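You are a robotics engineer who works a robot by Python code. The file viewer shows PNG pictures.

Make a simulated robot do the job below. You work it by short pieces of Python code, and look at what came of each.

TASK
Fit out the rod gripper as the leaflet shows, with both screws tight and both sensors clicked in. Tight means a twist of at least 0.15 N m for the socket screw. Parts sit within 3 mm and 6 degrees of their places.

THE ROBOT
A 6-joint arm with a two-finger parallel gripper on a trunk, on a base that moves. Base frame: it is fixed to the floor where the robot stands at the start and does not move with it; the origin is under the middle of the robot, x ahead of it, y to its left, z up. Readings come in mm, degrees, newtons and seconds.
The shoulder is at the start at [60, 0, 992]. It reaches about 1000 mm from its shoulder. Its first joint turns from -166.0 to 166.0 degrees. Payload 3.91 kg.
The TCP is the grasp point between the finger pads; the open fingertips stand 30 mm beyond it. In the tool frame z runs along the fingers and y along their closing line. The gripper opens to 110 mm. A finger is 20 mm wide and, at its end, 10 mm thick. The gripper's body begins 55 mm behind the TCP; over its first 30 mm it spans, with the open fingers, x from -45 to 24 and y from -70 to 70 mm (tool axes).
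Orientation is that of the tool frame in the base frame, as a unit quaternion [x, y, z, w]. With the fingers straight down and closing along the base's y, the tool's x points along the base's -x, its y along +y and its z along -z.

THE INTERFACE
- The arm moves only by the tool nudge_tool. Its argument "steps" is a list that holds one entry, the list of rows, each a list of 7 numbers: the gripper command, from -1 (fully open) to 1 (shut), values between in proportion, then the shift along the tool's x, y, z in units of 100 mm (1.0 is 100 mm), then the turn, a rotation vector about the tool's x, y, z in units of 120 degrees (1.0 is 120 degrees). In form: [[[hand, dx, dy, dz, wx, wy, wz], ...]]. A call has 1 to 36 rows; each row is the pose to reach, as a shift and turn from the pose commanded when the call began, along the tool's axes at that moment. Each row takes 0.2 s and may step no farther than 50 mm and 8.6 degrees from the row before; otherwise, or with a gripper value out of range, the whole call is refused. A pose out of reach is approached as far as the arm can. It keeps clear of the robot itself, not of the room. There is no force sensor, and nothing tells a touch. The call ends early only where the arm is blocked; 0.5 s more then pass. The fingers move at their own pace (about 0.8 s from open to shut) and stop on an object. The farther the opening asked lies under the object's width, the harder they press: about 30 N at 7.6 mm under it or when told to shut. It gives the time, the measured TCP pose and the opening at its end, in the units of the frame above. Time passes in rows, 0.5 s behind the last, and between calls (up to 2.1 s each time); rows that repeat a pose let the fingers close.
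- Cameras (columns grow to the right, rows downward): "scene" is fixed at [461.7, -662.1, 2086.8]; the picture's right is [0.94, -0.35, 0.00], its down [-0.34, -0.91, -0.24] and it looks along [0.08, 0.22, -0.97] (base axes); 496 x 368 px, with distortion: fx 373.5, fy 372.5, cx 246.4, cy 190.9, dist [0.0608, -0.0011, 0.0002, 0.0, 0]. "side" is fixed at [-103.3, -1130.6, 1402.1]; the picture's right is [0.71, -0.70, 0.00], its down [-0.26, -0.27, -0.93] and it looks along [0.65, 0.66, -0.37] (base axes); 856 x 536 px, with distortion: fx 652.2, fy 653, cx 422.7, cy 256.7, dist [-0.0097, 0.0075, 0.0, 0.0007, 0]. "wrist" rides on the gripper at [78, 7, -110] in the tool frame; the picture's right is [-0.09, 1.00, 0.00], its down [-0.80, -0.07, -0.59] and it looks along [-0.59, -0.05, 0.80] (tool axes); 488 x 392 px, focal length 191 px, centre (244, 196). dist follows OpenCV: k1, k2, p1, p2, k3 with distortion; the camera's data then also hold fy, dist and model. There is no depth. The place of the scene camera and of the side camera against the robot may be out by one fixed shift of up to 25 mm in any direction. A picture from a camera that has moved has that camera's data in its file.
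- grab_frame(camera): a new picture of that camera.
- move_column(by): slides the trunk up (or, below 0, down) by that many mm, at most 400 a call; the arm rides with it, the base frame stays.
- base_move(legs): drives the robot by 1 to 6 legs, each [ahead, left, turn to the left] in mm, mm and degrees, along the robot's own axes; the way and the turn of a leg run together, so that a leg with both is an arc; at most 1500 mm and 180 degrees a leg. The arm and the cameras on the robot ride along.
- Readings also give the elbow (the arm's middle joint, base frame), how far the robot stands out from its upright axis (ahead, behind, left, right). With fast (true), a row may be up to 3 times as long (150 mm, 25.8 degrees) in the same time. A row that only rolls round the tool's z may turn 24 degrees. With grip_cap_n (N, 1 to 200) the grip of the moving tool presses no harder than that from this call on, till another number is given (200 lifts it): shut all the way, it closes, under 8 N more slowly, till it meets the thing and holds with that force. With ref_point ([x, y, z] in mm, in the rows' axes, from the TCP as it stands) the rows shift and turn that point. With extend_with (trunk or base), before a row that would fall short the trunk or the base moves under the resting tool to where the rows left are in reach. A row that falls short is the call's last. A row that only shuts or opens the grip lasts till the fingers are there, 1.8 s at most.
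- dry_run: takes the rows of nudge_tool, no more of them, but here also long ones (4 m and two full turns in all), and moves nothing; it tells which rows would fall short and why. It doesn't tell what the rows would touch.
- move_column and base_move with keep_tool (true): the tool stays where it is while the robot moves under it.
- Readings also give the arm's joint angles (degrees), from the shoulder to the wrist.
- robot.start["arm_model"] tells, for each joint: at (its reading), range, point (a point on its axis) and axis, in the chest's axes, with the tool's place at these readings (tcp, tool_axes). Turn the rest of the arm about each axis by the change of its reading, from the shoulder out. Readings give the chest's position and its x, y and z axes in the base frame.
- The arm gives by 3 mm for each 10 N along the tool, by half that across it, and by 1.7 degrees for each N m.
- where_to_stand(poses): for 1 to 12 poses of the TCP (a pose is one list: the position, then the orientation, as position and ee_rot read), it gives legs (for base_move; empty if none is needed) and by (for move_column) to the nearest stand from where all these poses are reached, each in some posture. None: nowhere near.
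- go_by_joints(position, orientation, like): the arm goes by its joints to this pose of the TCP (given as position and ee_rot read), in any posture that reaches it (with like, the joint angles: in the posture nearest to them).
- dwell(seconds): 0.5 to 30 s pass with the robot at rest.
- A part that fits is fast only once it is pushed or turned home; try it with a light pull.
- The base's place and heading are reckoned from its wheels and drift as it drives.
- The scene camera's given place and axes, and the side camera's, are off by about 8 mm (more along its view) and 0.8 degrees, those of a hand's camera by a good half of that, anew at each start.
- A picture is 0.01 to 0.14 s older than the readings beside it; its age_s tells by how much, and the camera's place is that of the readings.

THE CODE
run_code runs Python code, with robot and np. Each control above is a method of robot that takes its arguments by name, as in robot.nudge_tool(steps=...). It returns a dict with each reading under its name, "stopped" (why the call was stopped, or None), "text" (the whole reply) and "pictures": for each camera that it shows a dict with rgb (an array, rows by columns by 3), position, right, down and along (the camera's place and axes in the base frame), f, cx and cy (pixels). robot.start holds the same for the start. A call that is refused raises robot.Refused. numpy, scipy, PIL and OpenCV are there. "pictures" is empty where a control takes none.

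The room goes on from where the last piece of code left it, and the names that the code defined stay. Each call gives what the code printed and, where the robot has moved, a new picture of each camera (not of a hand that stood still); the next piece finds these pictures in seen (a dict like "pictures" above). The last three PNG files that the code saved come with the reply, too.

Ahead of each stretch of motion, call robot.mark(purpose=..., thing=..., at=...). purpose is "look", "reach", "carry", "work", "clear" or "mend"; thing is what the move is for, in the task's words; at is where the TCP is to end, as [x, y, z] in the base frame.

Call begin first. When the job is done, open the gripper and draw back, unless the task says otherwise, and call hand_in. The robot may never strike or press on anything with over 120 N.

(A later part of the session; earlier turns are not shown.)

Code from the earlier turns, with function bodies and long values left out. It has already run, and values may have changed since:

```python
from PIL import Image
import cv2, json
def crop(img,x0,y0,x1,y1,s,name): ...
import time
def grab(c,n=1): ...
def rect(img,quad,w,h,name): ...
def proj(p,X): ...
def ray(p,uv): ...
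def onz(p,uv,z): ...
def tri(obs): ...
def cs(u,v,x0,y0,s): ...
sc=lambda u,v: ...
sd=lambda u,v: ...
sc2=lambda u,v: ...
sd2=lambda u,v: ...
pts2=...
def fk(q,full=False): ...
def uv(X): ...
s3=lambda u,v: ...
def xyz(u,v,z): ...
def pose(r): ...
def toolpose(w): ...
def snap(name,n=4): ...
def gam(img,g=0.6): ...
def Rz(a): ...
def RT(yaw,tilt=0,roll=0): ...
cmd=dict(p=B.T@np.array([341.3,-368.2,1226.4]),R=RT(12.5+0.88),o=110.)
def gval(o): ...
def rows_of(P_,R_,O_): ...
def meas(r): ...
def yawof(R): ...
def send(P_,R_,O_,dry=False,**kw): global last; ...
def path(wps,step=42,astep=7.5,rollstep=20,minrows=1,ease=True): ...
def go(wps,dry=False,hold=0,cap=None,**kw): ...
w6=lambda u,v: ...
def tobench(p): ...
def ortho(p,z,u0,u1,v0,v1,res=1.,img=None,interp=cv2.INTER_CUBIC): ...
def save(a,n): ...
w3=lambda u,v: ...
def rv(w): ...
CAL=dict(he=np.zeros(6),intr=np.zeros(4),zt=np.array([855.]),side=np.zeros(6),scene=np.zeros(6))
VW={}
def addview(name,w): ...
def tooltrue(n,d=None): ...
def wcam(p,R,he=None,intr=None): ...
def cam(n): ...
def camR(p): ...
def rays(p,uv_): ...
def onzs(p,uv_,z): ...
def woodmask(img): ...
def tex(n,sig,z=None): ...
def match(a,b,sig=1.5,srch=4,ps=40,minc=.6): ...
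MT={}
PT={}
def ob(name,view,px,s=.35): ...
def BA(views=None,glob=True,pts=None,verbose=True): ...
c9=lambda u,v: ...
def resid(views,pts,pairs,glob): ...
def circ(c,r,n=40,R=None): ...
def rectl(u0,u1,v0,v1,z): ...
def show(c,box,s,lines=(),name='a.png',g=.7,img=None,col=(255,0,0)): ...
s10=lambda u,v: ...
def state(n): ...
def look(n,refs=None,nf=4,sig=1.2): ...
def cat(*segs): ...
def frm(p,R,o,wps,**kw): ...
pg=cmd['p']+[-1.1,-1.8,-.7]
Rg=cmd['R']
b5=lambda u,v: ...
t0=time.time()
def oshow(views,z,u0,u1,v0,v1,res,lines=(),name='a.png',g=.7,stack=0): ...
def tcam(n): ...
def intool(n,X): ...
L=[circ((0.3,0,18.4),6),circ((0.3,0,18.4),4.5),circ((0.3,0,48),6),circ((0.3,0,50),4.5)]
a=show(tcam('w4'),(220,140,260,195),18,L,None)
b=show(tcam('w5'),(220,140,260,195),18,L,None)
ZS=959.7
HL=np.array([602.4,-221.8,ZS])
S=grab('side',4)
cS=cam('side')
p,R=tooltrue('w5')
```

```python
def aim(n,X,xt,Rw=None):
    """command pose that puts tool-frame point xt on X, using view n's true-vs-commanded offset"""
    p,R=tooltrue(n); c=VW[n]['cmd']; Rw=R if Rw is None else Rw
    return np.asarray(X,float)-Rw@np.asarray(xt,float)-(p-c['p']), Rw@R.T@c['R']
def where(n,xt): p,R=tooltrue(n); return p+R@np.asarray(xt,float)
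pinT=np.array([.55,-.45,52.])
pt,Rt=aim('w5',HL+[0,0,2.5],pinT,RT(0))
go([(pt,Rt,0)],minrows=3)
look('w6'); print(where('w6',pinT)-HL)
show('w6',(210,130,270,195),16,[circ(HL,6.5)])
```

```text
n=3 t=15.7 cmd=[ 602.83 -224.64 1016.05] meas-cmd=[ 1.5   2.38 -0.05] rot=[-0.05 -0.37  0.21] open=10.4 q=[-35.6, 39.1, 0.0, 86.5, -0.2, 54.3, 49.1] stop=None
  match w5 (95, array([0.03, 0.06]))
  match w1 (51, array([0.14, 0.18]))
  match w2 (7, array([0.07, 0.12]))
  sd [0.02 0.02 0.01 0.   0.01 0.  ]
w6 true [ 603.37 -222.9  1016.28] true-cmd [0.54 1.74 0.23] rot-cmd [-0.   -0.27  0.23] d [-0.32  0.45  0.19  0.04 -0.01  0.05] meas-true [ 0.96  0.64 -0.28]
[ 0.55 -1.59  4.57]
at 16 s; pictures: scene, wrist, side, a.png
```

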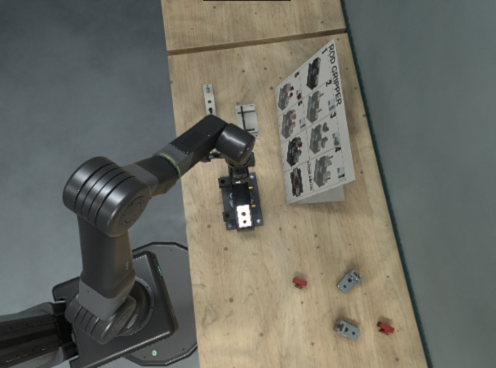

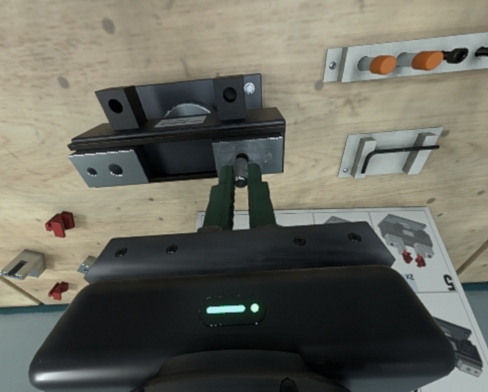

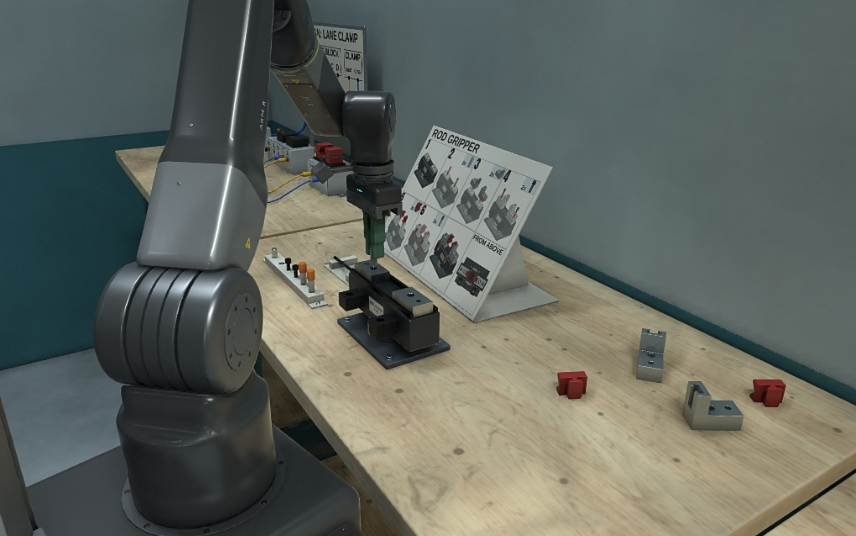

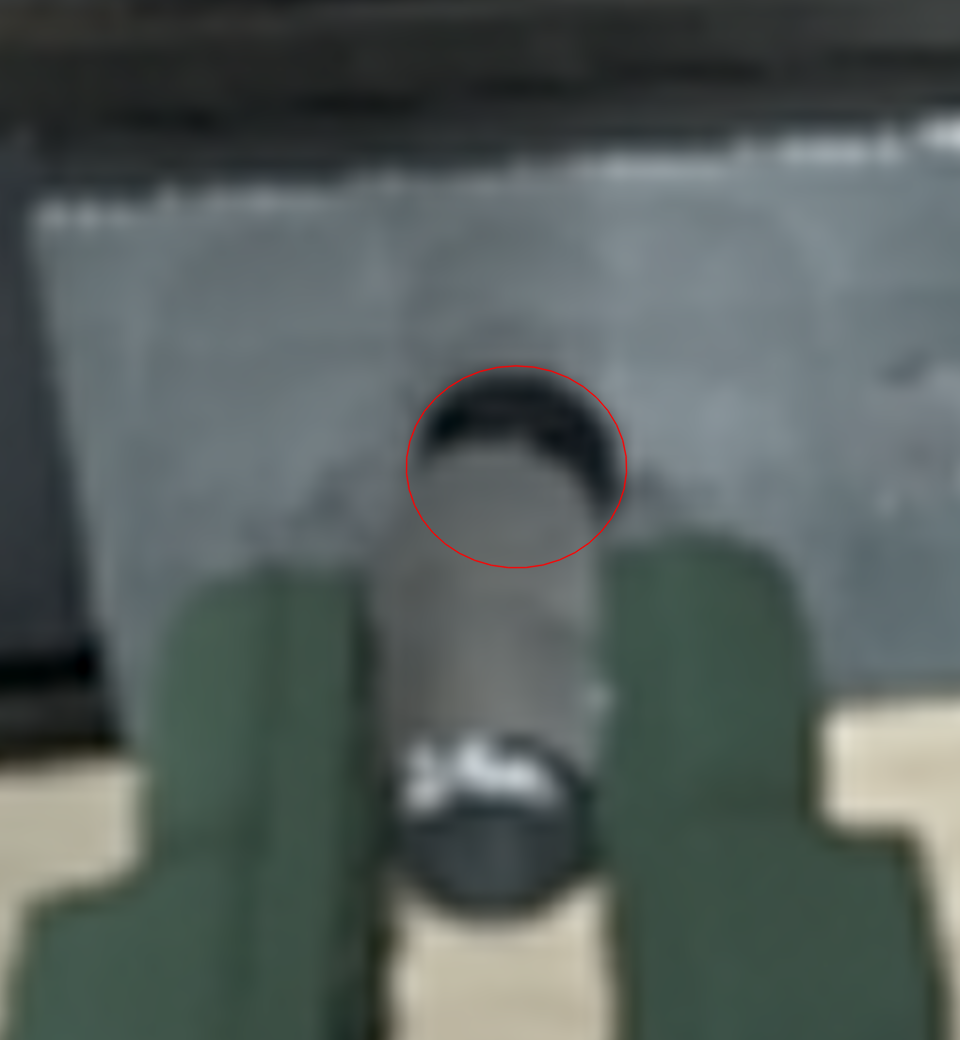

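```python
p1,Rt=aim('w6',HL+[0,0,2.5],pinT,RT(0))
send([p1,p1+[0,0,-2],p1+[0,0,-5],p1+[0,0,-8.5],p1+[0,0,-11.5]],[Rt]*5,[0]*5)
look('w7'); print(where('w7',pinT)-HL)
show('w7',(210,130,270,195),16,[circ(HL,6.5),circ(where('w7',[.55,-.45,18.4]),4.5)])
```

```text
n=5 t=17.1 cmd=[ 602.41 -223.09 1002.47] meas-cmd=[0.57 0.93 0.93] rot=[-0.01 -0.16  0.32] open=10.4 q=[-35.7, 40.3, 0.0, 86.9, 0.1, 52.7, 49.0] stop=None
  match w6 (74, array([0.03, 0.05]))
  match w5 (74, array([0.03, 0.04]))
  match w2 (8, array([0.06, 0.14]))
  sd [0.02 0.02 0.01 0.   0.01 0.  ]
w7 true [ 602.6  -221.82 1003.52] true-cmd [0.19 1.27 1.05] rot-cmd [ 0.06 -0.2   0.33] d [ 0.31  0.83 -0.61 -0.01  0.03 -0.05] meas-true [ 0.38 -0.33 -0.12]
[-0.42 -0.41 -8.18]
at 17 s; pictures: scene, wrist, side, a.png
```

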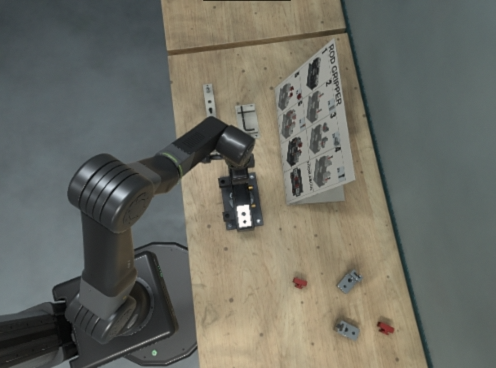

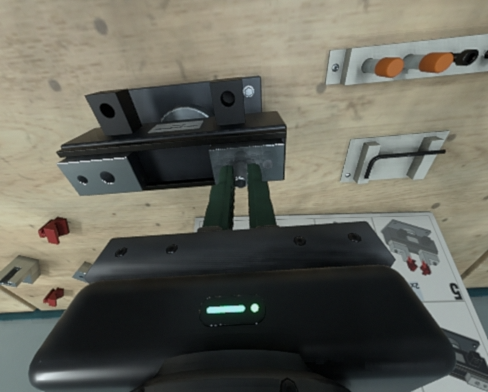

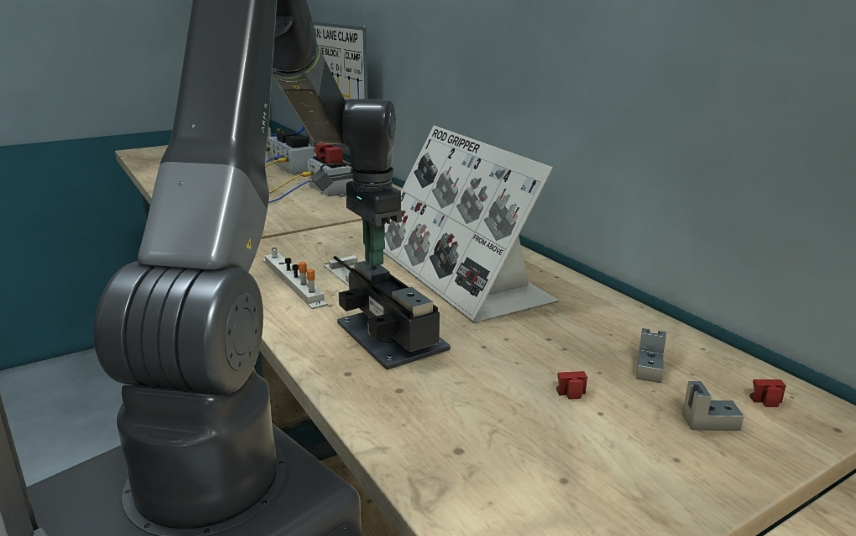

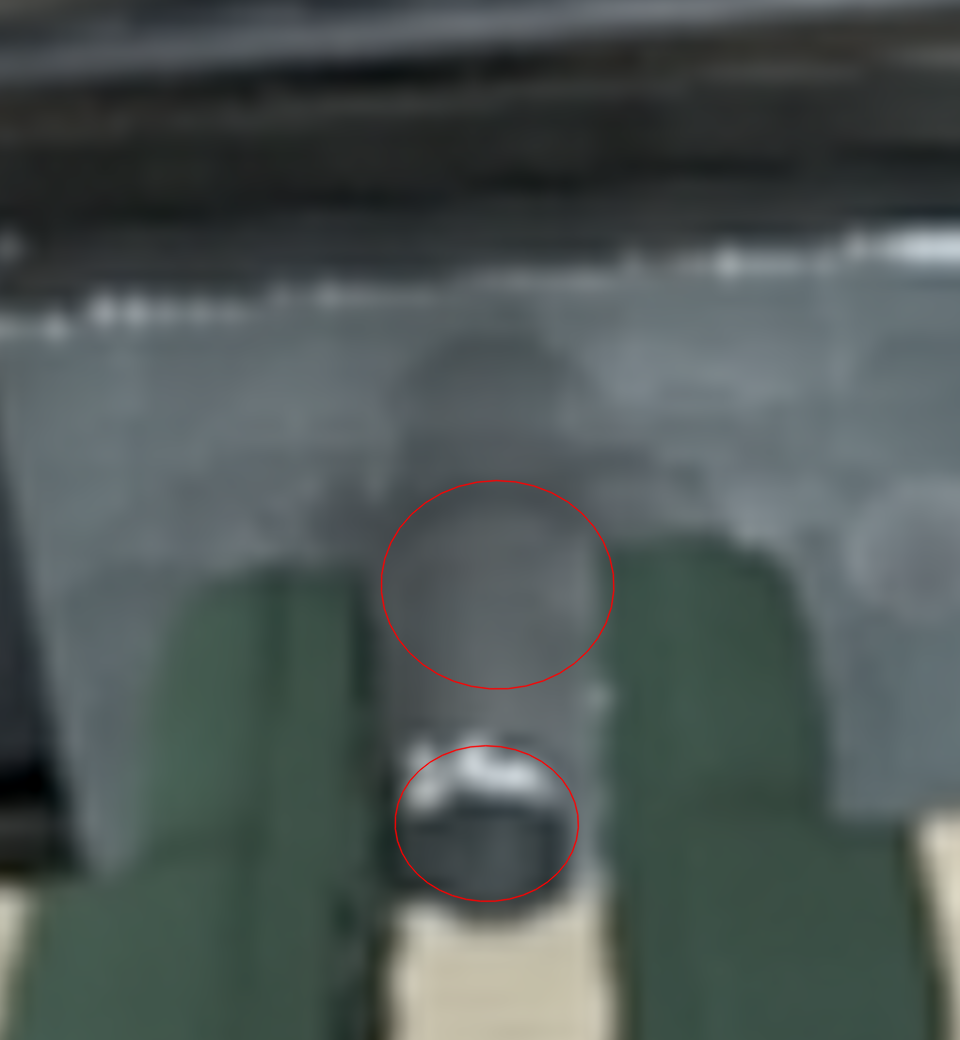

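```python
robot.mark(purpose='work',thing='first dowel pin, push home',at=xyz(602.6,-221.8,993).tolist())
p1=cmd['p'].copy(); Rt=cmd['R']
send([p1+[0,0,-4],p1+[0,0,-8],p1+[0,0,-11],p1+[0,0,-13]],[Rt]*4,[0]*4)
look('w8'); print(where('w8',pinT)-HL)
L=[circ((.55,-.45,18.4),4.5)]
save(np.hstack([show(tcam(n),(220,140,260,195),16,L,None) for n in('w7','w8')]),'a.png')
```

```text
n=4 t=18.1 cmd=[ 602.41 -223.09  989.47] meas-cmd=[0.99 2.25 3.43] rot=[-0.   -0.27  0.32] open=10.3 q=[-35.7, 41.5, 0.0, 87.2, 0.1, 51.3, 48.9] stop=None
  match w7 (62, array([0.03, 0.05]))
  match w6 (59, array([0.03, 0.05]))
  match w5 (60, array([0.02, 0.06]))
  sd [0.02 0.01 0.01 0.   0.01 0.  ]
w8 true [ 602.53 -221.91  993.26] true-cmd [0.12 1.18 3.79] rot-cmd [ 0.07 -0.25  0.36] d [-0.67  1.24 -0.5   0.06  0.07  0.08] meas-true [ 0.87  1.07 -0.36]
[ -0.44  -0.5  -18.44]
at 18 s; pictures: scene, wrist, side, a.png
```

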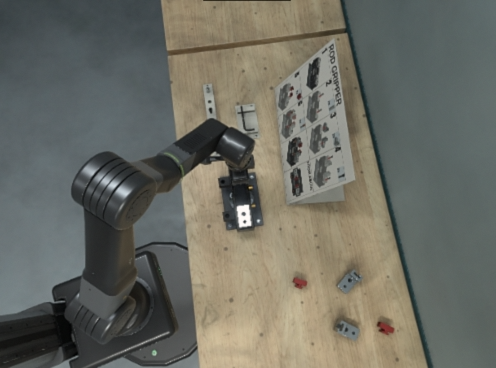

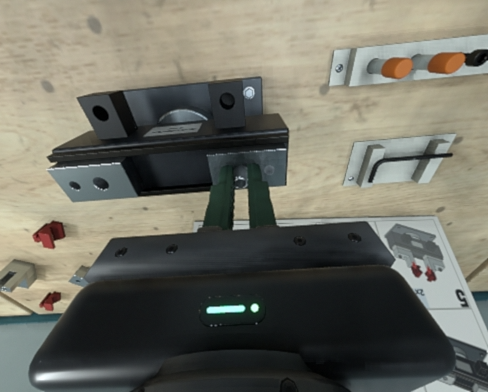

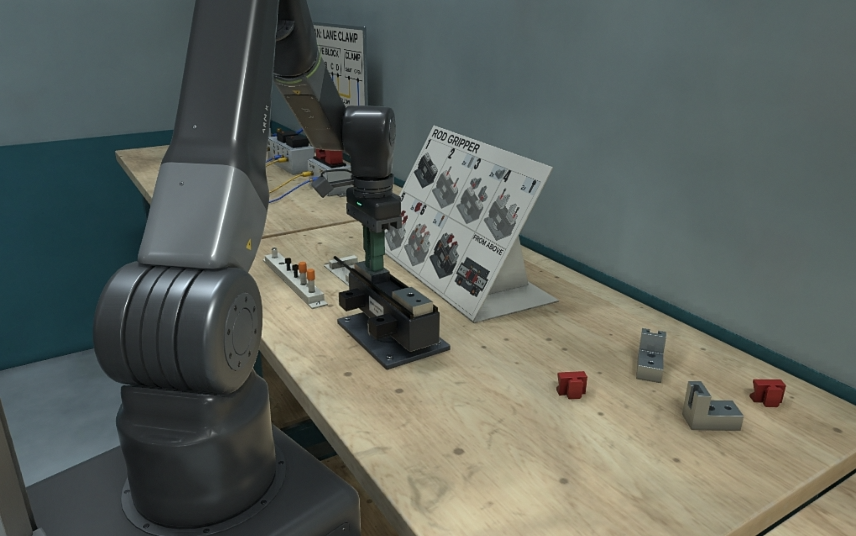

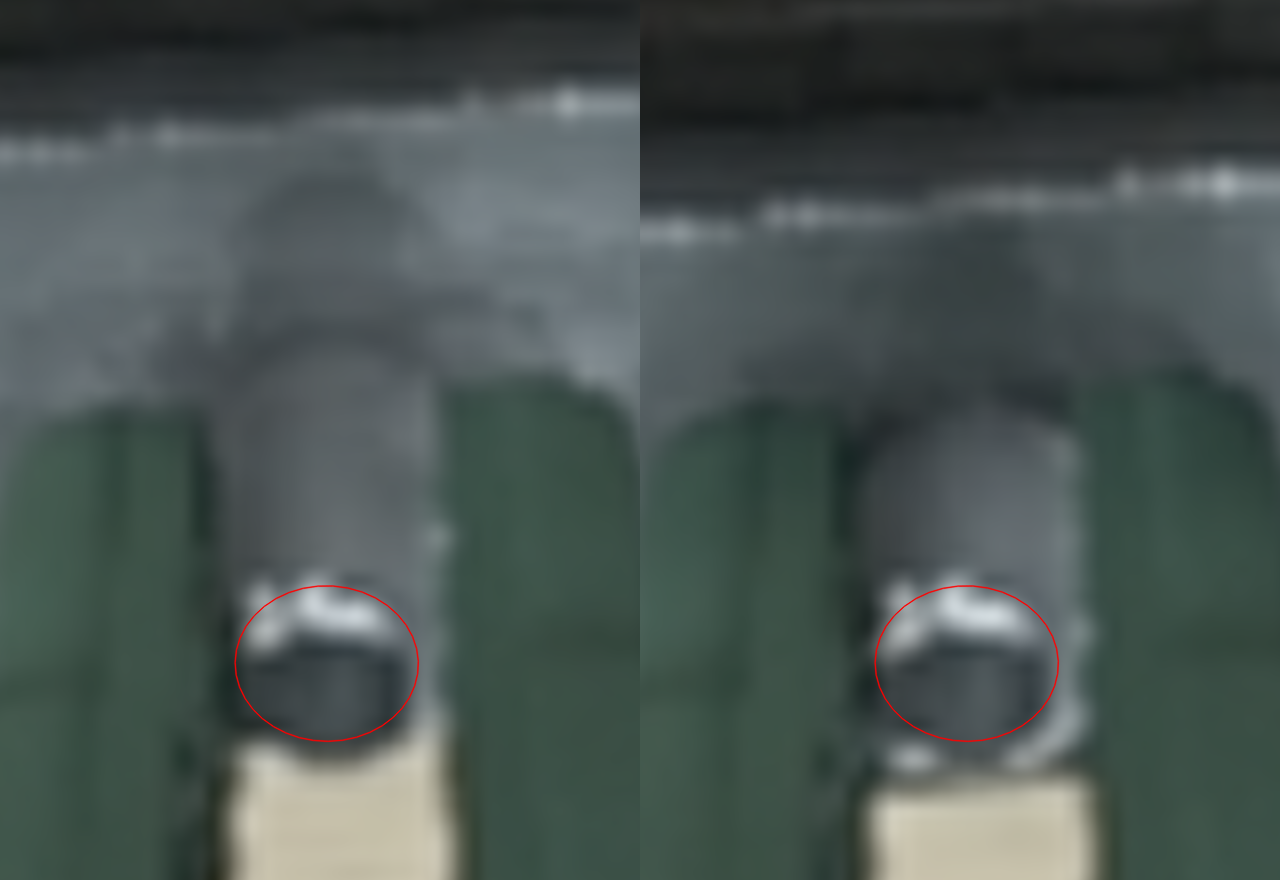

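```python
p1=cmd['p'].copy(); Rt=cmd['R']
send([p1+[0,0,-2],p1+[0,0,-4]],[Rt]*2,[0]*2)
look('w9'); print(where('w9',pinT)-HL)
save(np.hstack([show(tcam(n),(220,140,260,195),16,L,None) for n in('w8','w9')]),'a.png')
```

```text
n=2 t=18.7 cmd=[ 602.41 -223.09  985.47] meas-cmd=[0.99 2.25 7.43] rot=[-0.   -0.27  0.32] open=10.3 q=[-35.7, 41.5, 0.0, 87.1, 0.0, 51.4, 49.0] stop=None
  match w8 (65, array([0.01, 0.02]))
  match w7 (63, array([0.03, 0.05]))
  match w6 (59, array([0.02, 0.05]))
  sd [0.01 0.01 0.01 0.   0.   0.  ]
w9 true [ 602.53 -221.9   993.25] true-cmd [0.12 1.18 7.78] rot-cmd [ 0.06 -0.26  0.36] d [-0.69  1.28 -0.42  0.07  0.06  0.08] meas-true [ 0.87  1.07 -0.35]
[ -0.43  -0.5  -18.45]
at 19 s; pictures: scene, wrist, side, a.png
```

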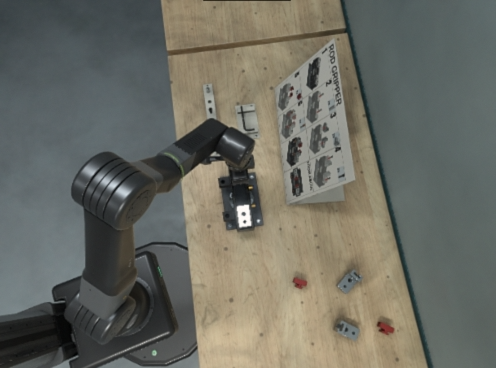

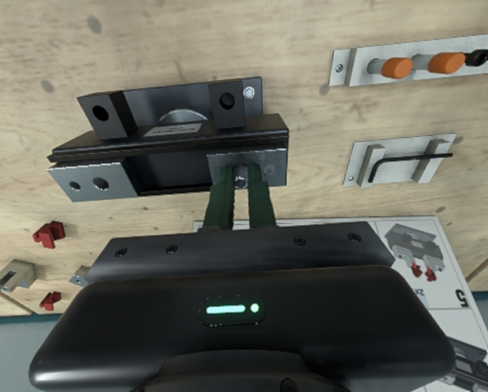

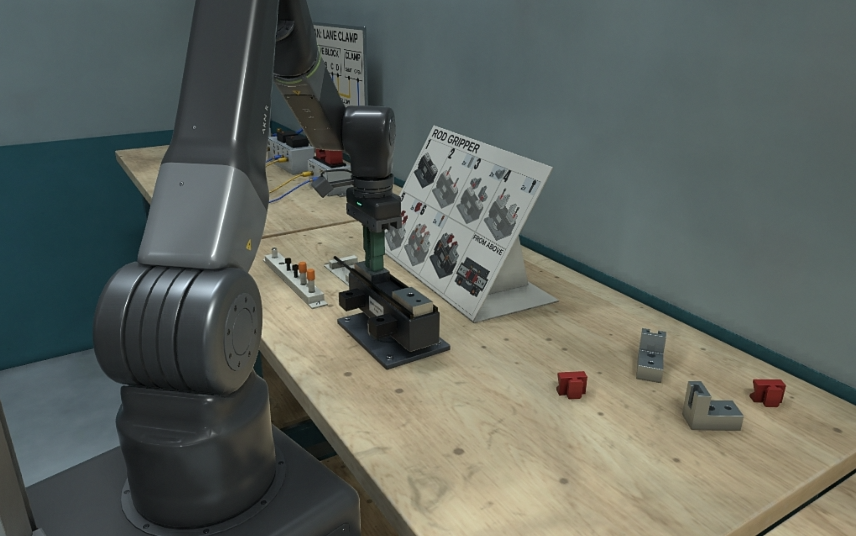

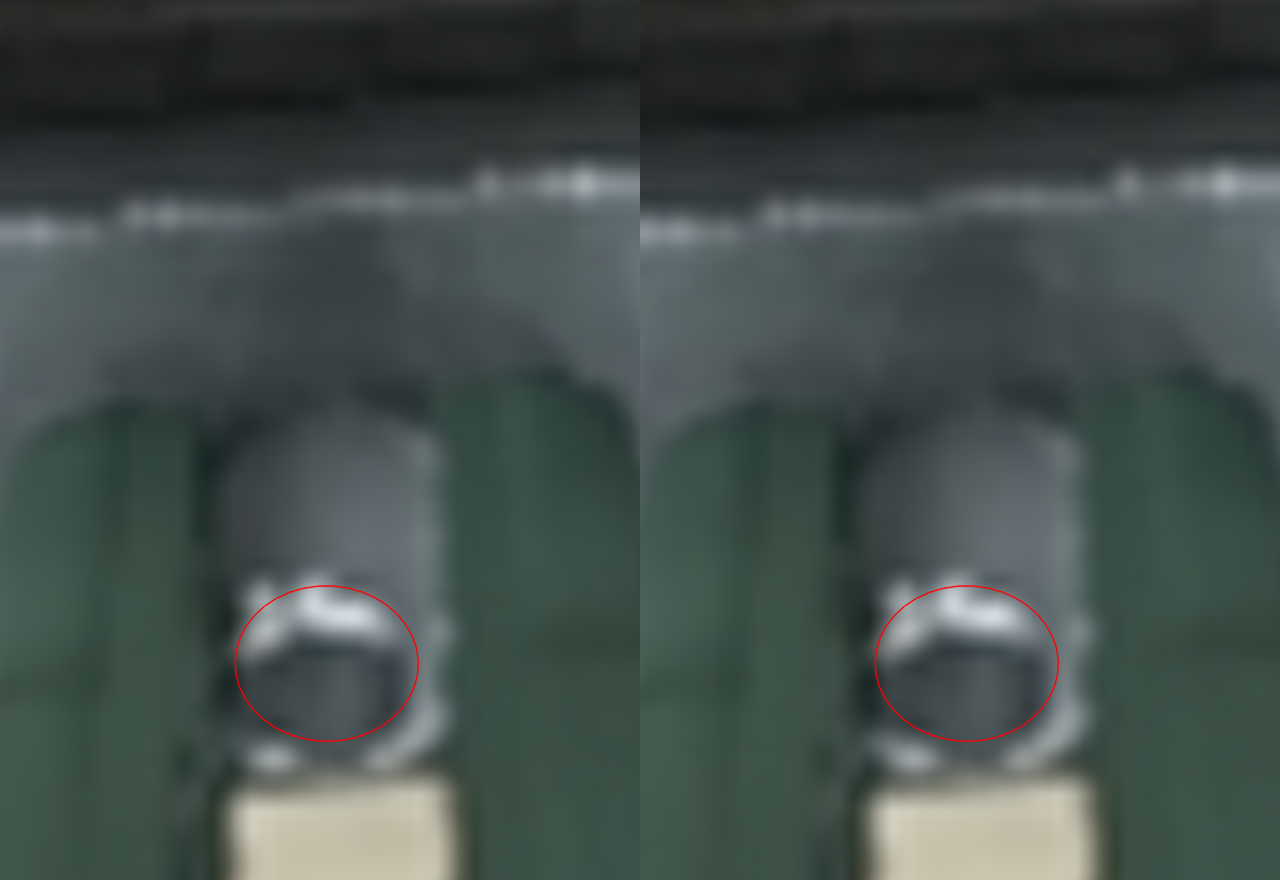

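```python
robot.mark(purpose='clear',thing='first dowel pin',at=xyz(602.5,-222,1025).tolist())
p1=cmd['p']+[0,0,7]; Rt=cmd['R']
send([p1,p1],[Rt]*2,[0,26])
robot.mark(purpose='reach',thing='second dowel pin',at=xyz(540.8,114.4,911).tolist())
Rfix=rv([.1,.1,-.1])@RT(0)
g2=np.array([540.8+.9,114.4+.3,911-1.1])
go([(p1+[0,0,26],Rt,26),((575,-60,1020),Rfix,26),(g2+[-1,-6,62],Rfix,26),(g2+[0,0,30],Rfix,26),(g2+[0,0,6],Rfix,26),(g2,Rfix,26)],step=38,hold=0)
look('w10')
show('w10',(170,115,320,225),9,[circ((540.8,114.4,892.7),4.5),circ((540.8,114.4,875),6),circ((541.2,74.9,875),6.5)])
```

```text
n=2 t=19.6 cmd=[ 602.41 -223.09  992.47] meas-cmd=[-0.63  0.77  0.03] rot=[-0.05  0.18  0.1 ] open=25.5 q=[-35.6, 41.4, 0.0, 87.2, 0.5, 51.7, 48.9] stop=None
n=15 t=23.1 cmd=[541.7 114.7 909.9] meas-cmd=[ 0.11  1.42 -0.4 ] rot=[ 0.14 -0.19 -0.03] open=25.5 q=[-56.5, 75.2, 0.0, 31.1, 0.0, 73.5, 70.1] stop=None
  match w3 (32, array([0.02, 0.11]))
  match w4 (34, array([0.04, 0.11]))
  match w2 (37, array([0.04, 0.08]))
  sd [0.02 0.05 0.03 0.02 0.03 0.01]
w10 true [540.84 112.88 909.29] true-cmd [-0.86 -1.82 -0.61] rot-cmd [ 0.03 -0.07 -0.04] d [ 0.24 -1.21  0.45 -0.06  0.07  0.07] meas-true [0.97 3.24 0.21]
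at 23 s; pictures: scene, wrist, side, a.png
```

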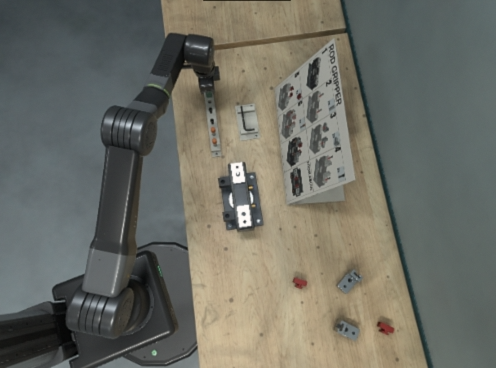

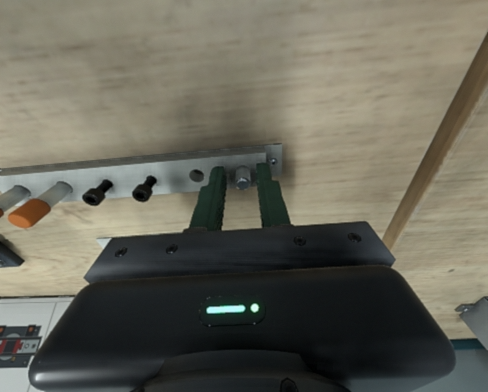

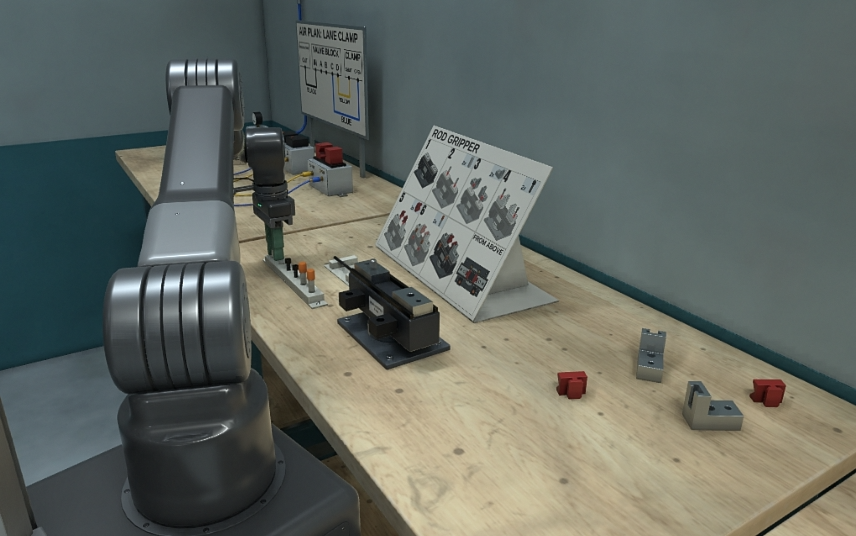

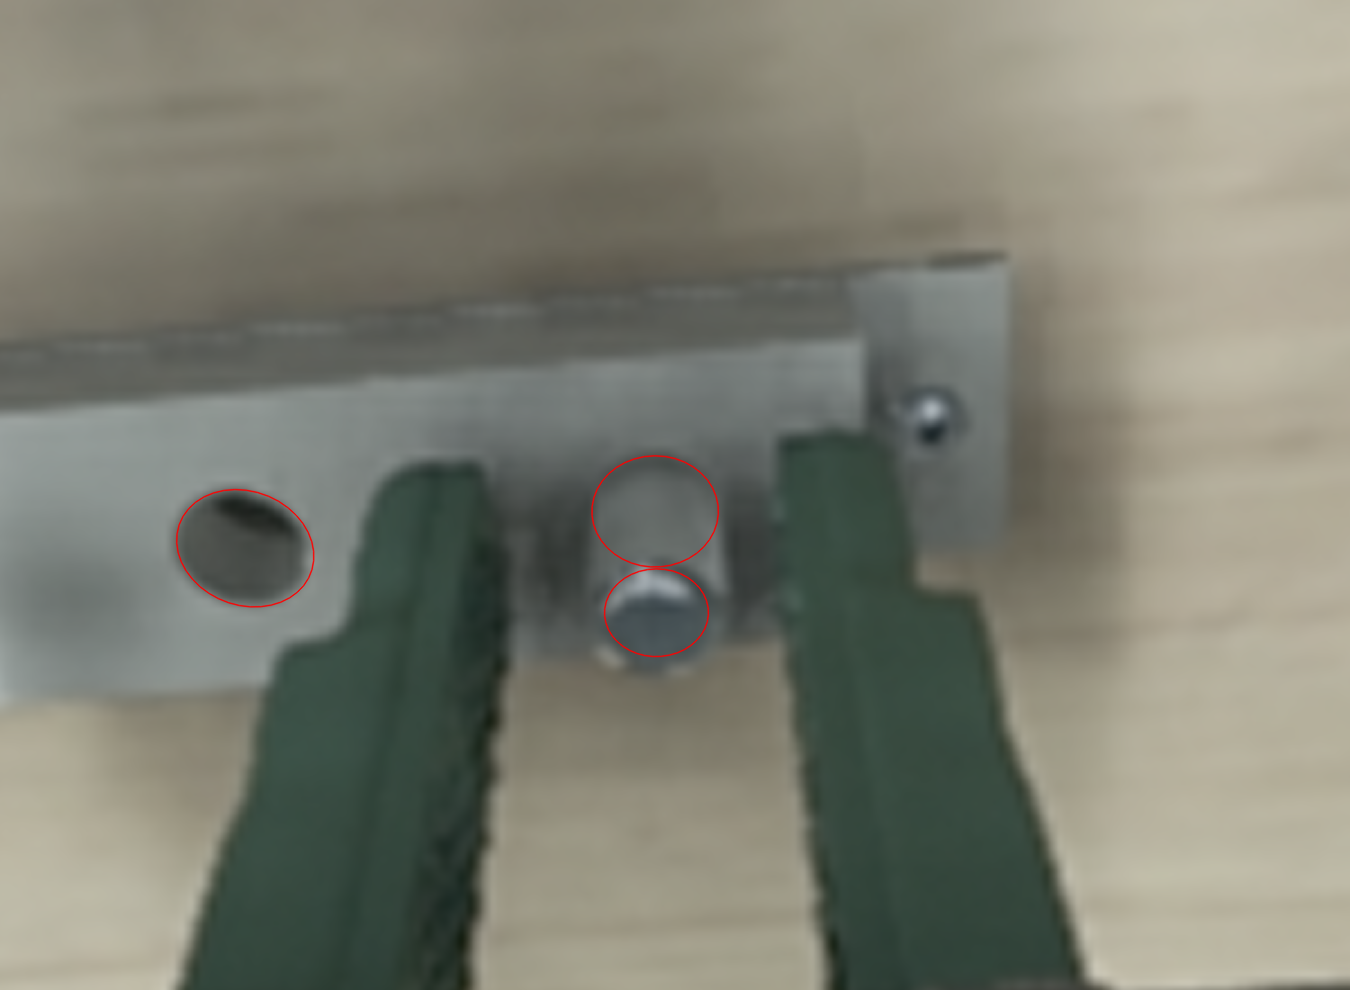

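```python
oshow(['w5','w7','w9'],ZS,580,626,-390,-310,.1,[circ((603.6,-345.2,ZS),6.5),circ((603.8,-369.3,ZS),4.2)],'b.png')
HR=np.array([603.6,-345.2,ZS])
pg=cmd['p']+[.2,1.4,1.2]; Rg=cmd['R']
send([pg,pg,pg],[Rg]*3,[20,0,0])
look('w11')
robot.mark(purpose='carry',thing='second dowel pin',at=xyz(603.6,-345,993).tolist())
a=([pg+[0,0,6],pg+[0,0,18]],[Rg]*2,[0,0])
Rf=rv([0,.2,-.2])@RT(0)
h=HR+[.55,.45,52]-[.3,1.8,0]
b=frm(pg+[0,0,18],Rg,0,[(pg+[0,0,50],Rg,0),((572,-110,1042),Rf,0),((598,-290,1046),Rf,0),(h+[0,0,22],Rf,0),(h+[0,0,9],Rf,0)])
send(*cat(a,b,([h+[0,0,7]],[Rf],[0])))
look('w12'); print(where('w12',pinT)-HR)
save(np.hstack([show(tcam(n),(220,140,260,195),12,L,None) for n in('w7','w11','w12')]),'a.png')
oshow(['w12'],ZS,580,626,-390,-310,.065,[circ(HR,6.5),circ((603.8,-369.3,ZS),4.2)],'c.png')
```

```text
n=3 t=23.9 cmd=[541.9 116.1 911.1] meas-cmd=[-0.81  0.48 -0.6 ] rot=[ 0.01 -0.09 -0.14] open=10.4 q=[-56.7, 75.5, 0.0, 30.2, 0.0, 74.1, 70.2] stop=None
  match w10 (40, array([0.02, 0.1 ]))
  match w3 (32, array([0.03, 0.11]))
  match w4 (33, array([0.04, 0.12]))
  sd [0.02 0.04 0.02 0.02 0.02 0.01]
w11 true [540.15 115.13 910.59] true-cmd [-1.75 -0.97 -0.51] rot-cmd [-0.01 -0.03 -0.04] d [-1.72 -0.27 -0.09  0.15  0.05 -0.06] meas-true [ 0.95  1.44 -0.09]
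n=19 t=28.1 cmd=[ 603.85 -346.55 1018.7 ] meas-cmd=[-0.19 -0.21 -2.1 ] rot=[-0.35 -0.12 -0.04] open=10.3 q=[-24.4, 32.3, 0.0, 99.0, -0.2, 48.9, 38.0] stop=None
  match w6 (50, array([0.04, 0.08]))
  match w7 (40, array([0.05, 0.06]))
  match w8 (32, array([0.06, 0.07]))
  sd [0.04 0.03 0.03 0.01 0.02 0.  ]
w12 true [ 603.95 -346.72 1016.79] true-cmd [ 0.1  -0.17 -1.91] rot-cmd [-0.21 -0.05  0.06] d [-0.26  1.47 -0.06 -0.04 -0.13  0.02] meas-true [-0.29 -0.04 -0.19]
[-0.34 -2.17  5.09]
at 28 s; pictures: scene, wrist, side, b.png, a.png, c.png
```

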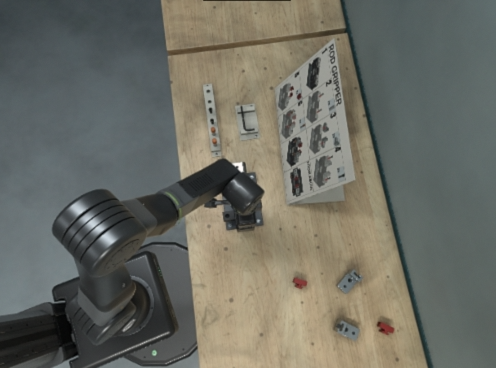

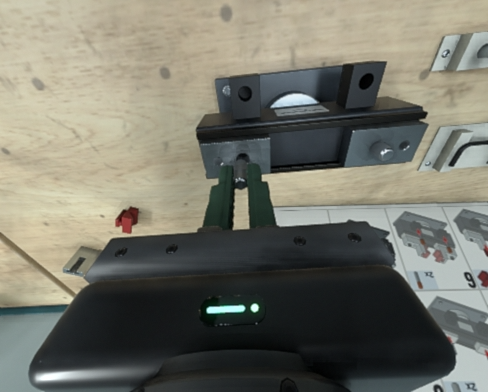

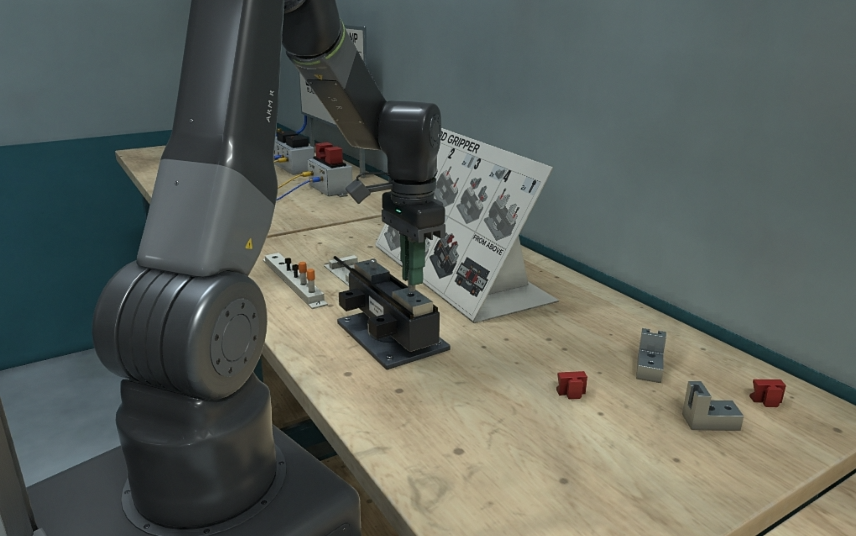

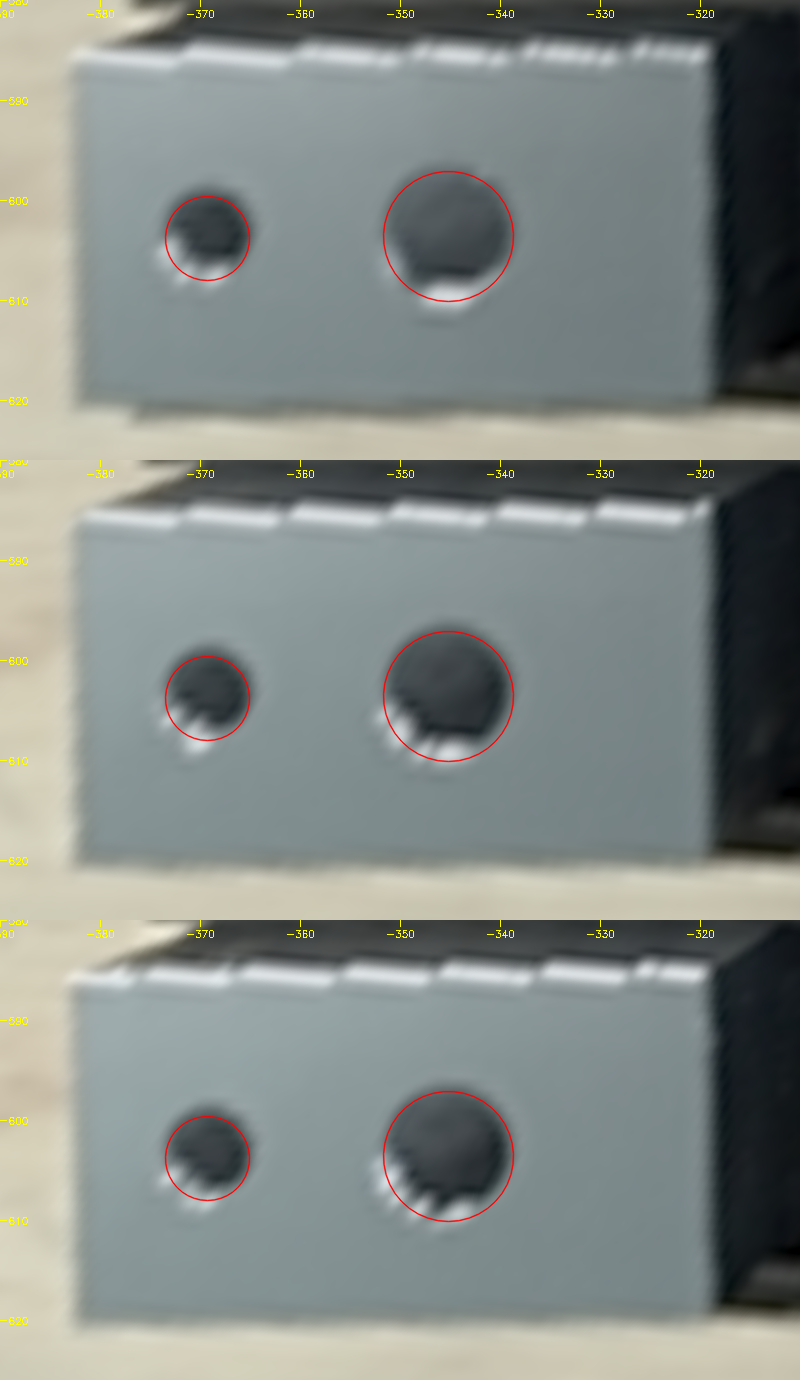

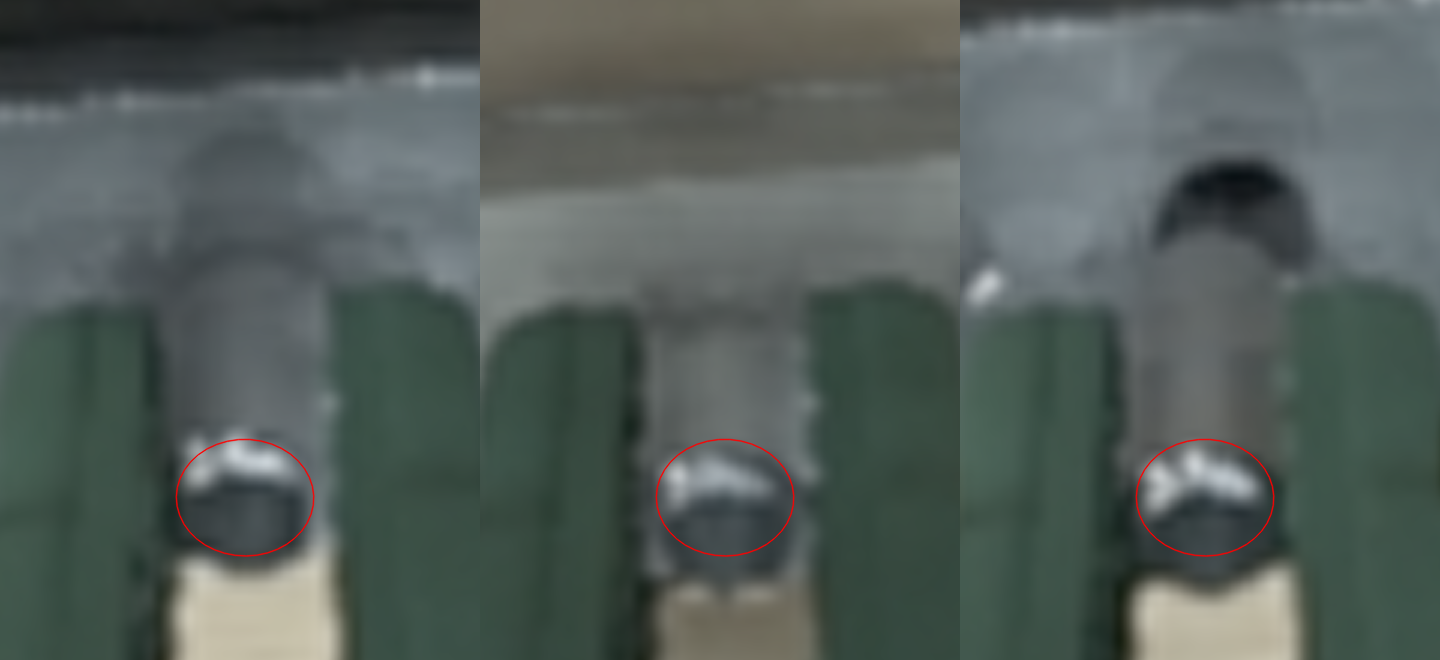

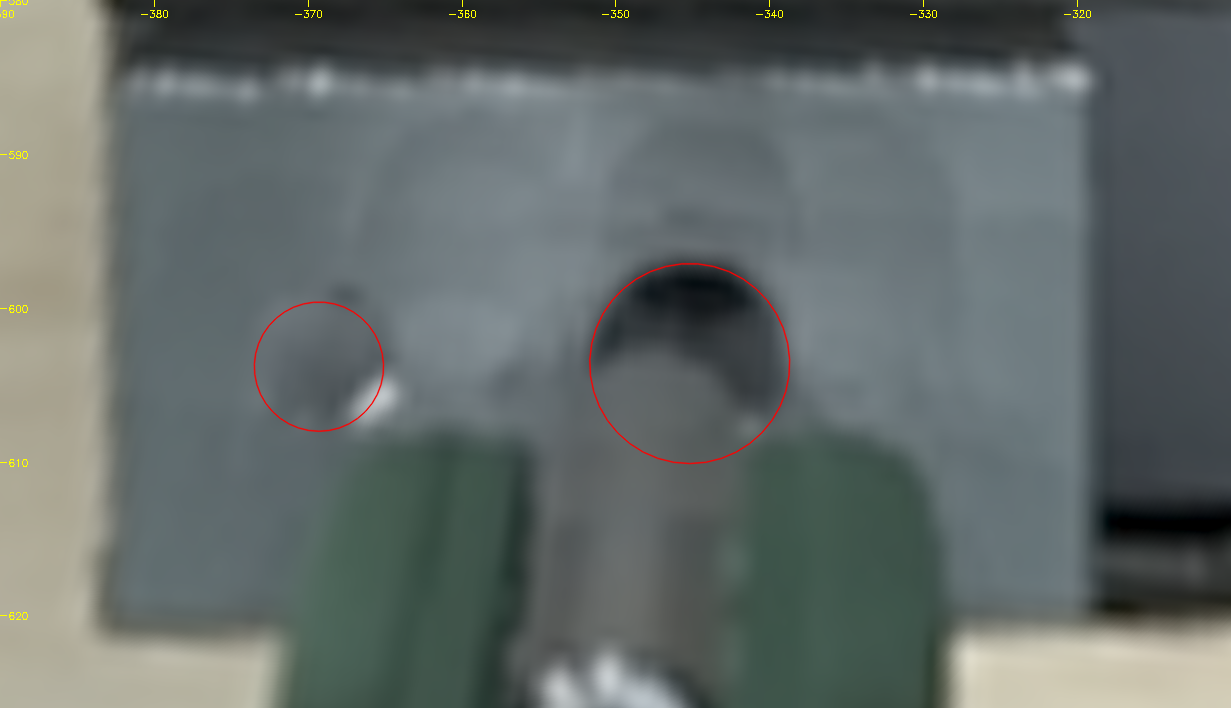

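```python
HR=np.array([603.0,-345.15,ZS]); pinT2=np.array([-.6,-.45,51.5])
print(where('w12',pinT2)-HR)
p1,Rt=aim('w12',HR+[0,0,2.5],pinT2,RT(0)); p1=p1+[0,0,-1]
send([p1,p1+[0,0,-2],p1+[0,0,-5],p1+[0,0,-8.5],p1+[0,0,-11.5]],[Rt]*5,[0]*5)
look('w13'); e=where('w13',pinT2)-HR; print(e)
if e[2]<-7:
    robot.mark(purpose='work',thing='second dowel pin, push home',at=xyz(602.6,-345,993).tolist())
    p1=cmd['p']+[-.6*e[0],-.6*e[1],0]; dz=-18.45-e[2]-6
    send([p1+[0,0,dz*k] for k in(.3,.6,.85,1)],[Rt]*4,[0]*4)
    look('w14'); print(where('w14',pinT2)-HR)
    save(np.hstack([show(tcam(n),(220,140,260,195),12,L,None) for n in('w12','w13','w14')]),'a.png')
```

```text
[ 1.41 -2.22  5.59]
n=5 t=29.3 cmd=[ 602.3  -344.53 1003.11] meas-cmd=[0.75 0.08 1.39] rot=[ 0.01 -0.02 -0.07] open=10.3 q=[-24.6, 33.5, 0.0, 99.8, 0.2, 46.5, 38.0] stop=None
  match w12 (105, array([0.03, 0.04]))
  match w6 (49, array([0.03, 0.06]))
  match w7 (40, array([0.05, 0.06]))
  sd [0.02 0.02 0.02 0.   0.01 0.  ]
w13 true [ 602.17 -344.9  1003.84] true-cmd [-0.13 -0.37  0.73] rot-cmd [ 0.04 -0.01 -0.09] d [ 0.13  1.51 -0.9  -0.05 -0.04  0.03] meas-true [0.88 0.46 0.66]
[-0.27  0.03 -7.36]
n=4 t=30.3 cmd=[ 602.46 -344.55  986.02] meas-cmd=[1.21 0.04 7.38] rot=[-0.11  0.08  0.04] open=10.3 q=[-24.6, 34.9, 0.0, 100.1, 0.1, 44.9, 38.1] stop=None
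  match w13 (92, array([0.03, 0.04]))
  match w12 (91, array([0.02, 0.04]))
  match w8 (28, array([0.06, 0.07]))
  sd [0.02 0.01 0.01 0.   0.01 0.  ]
w14 true [ 602.15 -344.7   993.36] true-cmd [-0.32 -0.15  7.34] rot-cmd [-0.06 -0.05 -0.08] d [ 0.09  0.65  0.67  0.08 -0.07 -0.01] meas-true [1.53 0.19 0.04]
[ -0.26   0.14 -17.84]
at 30 s; pictures: scene, wrist, side, a.png
```

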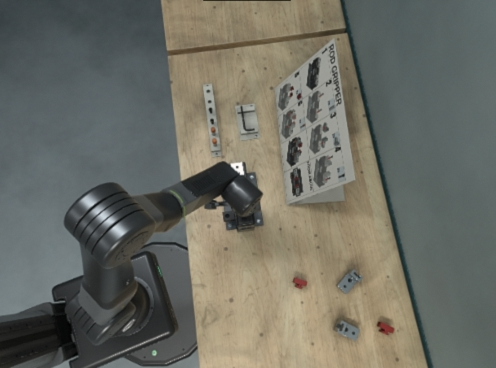

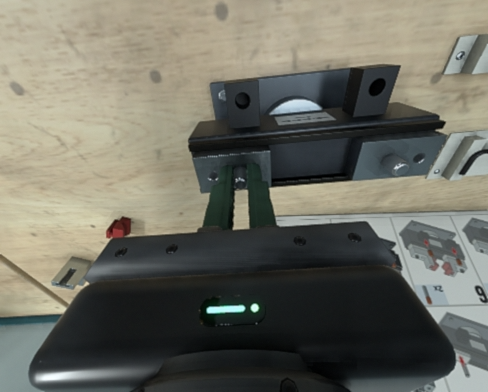

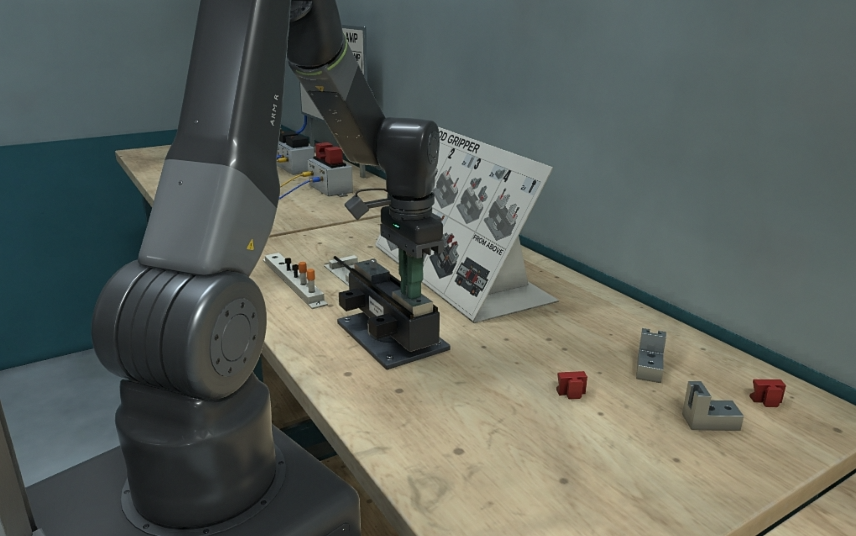

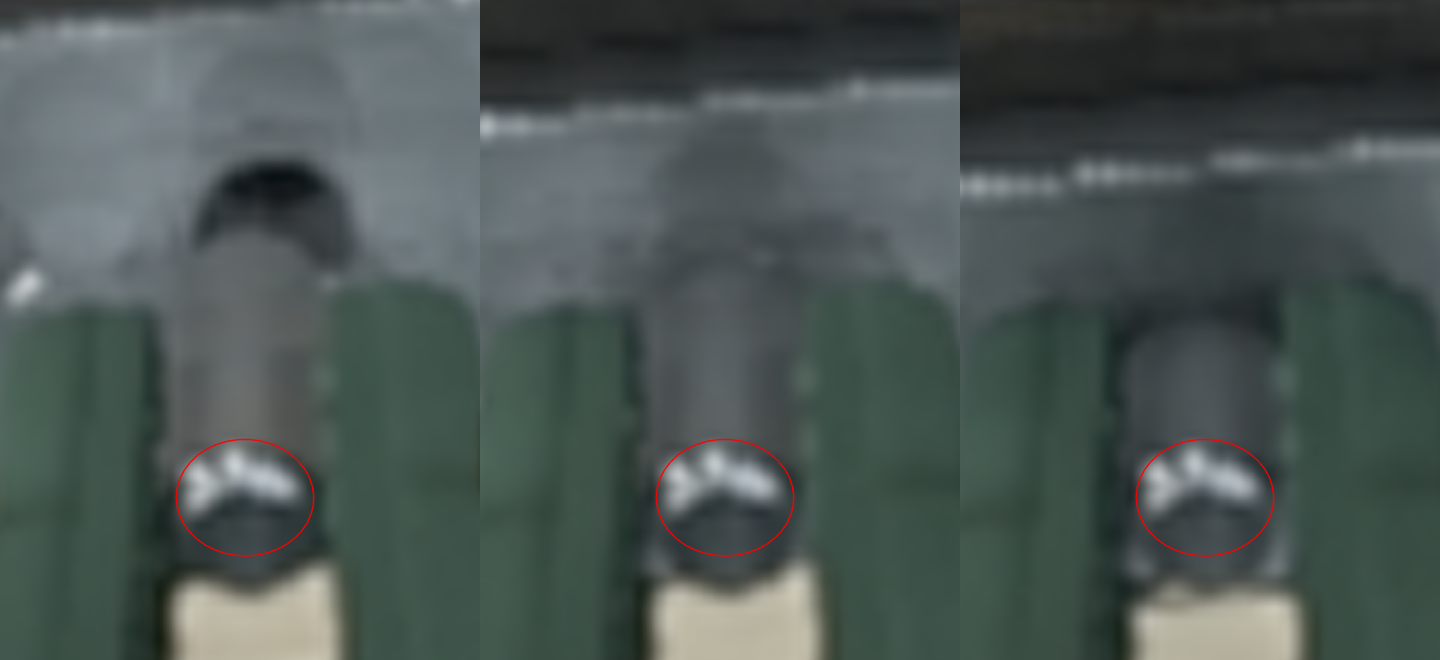

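```python
t0=time.time(); BA(verbose=False); print(time.time()-t0,CAL)
for k,(a,b) in pts2.items():
    X,e=tri([(cam('scene'),a),(cam('side'),b)]); print(k,X,e)
cS=cam('side'); zt=CAL['zt'][0]
print('jawB bottom',onzs(cS,np.array([sd2(712,518),sd2(759,599),sd2(1003,602)]),zt))
print('jawA bottom',onzs(cS,np.array([sd2(483,343),sd2(605,361)]),zt))
print('padA bottom',onzs(cS,np.array([sd2(95,425),sd2(140,444),sd2(204,442),sd2(230,419)]),zt))
print('padB bottom',onzs(cS,np.array([sd2(1066,459),sd2(1126,484),sd2(1190,483),sd2(1210,463)]),zt))
oshow(['side','scene'],877,820,940,-780,-530,.25,name='a.png')
oshow(['side','scene'],905,820,940,-780,-530,.25,name='b.png')
show('w5',(0,195,110,310),10,name='c.png')
```

```text
11.525569438934326 {'he': array([ 3.01,  0.2 ,  0.79, -0.61, -0.1 , -0.27]), 'intr': array([-0.01,  0.16,  0.18, -0.  ]), 'zt': array([856.92]), 'side': array([ -6.71, -11.73,  -5.12,  -0.32,  -0.21,   0.41]), 'scene': array([ -7.95,   1.45, -32.02,   0.1 ,   0.03,   0.09])}
jawA pinhole [ 895.95 -578.69  881.07] [array([0.13, 0.1 ]), array([-0.32,  0.01])]
jawA screwhole [ 877.3  -594.45  881.62] [array([0.07, 0.05]), array([-0.16,  0.  ])]
jawB pinhole [ 856.28 -715.14  880.46] [array([-0.04, -0.03]), array([ 0.1, -0. ])]
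jawB screwhole [ 874.39 -726.58  881.39] [array([0.01, 0.01]), array([-0.03,  0.  ])]
padA [ 745.51 -563.23  886.7 ] [array([0.22, 0.15]), array([-0.56, -0.01])]
padB [ 970.07 -723.54  887.28] [array([0.25, 0.23]), array([-0.68,  0.03])]
k1 [ 744.59 -624.52  856.94] [array([-0.01, -0.  ]), array([0.01, 0.  ])]
k2 [1019.99 -583.93  857.53] [array([0.02, 0.02]), array([-0.05,  0.  ])]
k3 [ 820.91 -548.    857.02] [array([-0.03, -0.02]), array([0.07, 0.  ])]
k4 [1011.99 -739.76  856.88] [array([-0.03, -0.03]), array([ 0.09, -0.  ])]
jawB bottom [[ 842.73 -683.27  856.92]
 [ 823.17 -713.74  856.92]
 [ 878.16 -748.53  856.92]]
jawA bottom [[ 857.37 -588.73  856.92]
 [ 881.16 -614.56  856.92]]
padA bottom [[ 726.67 -560.52  856.92]
 [ 731.2  -574.39  856.92]
 [ 747.7  -583.18  856.92]
 [ 762.49 -578.56  856.92]]
padB bottom [[ 953.53 -717.31  856.92]
 [ 956.89 -733.53  856.92]
 [ 972.94 -742.67  856.92]
 [ 987.16 -739.92  856.92]]
at 30 s; pictures: a.png, b.png, c.png
```

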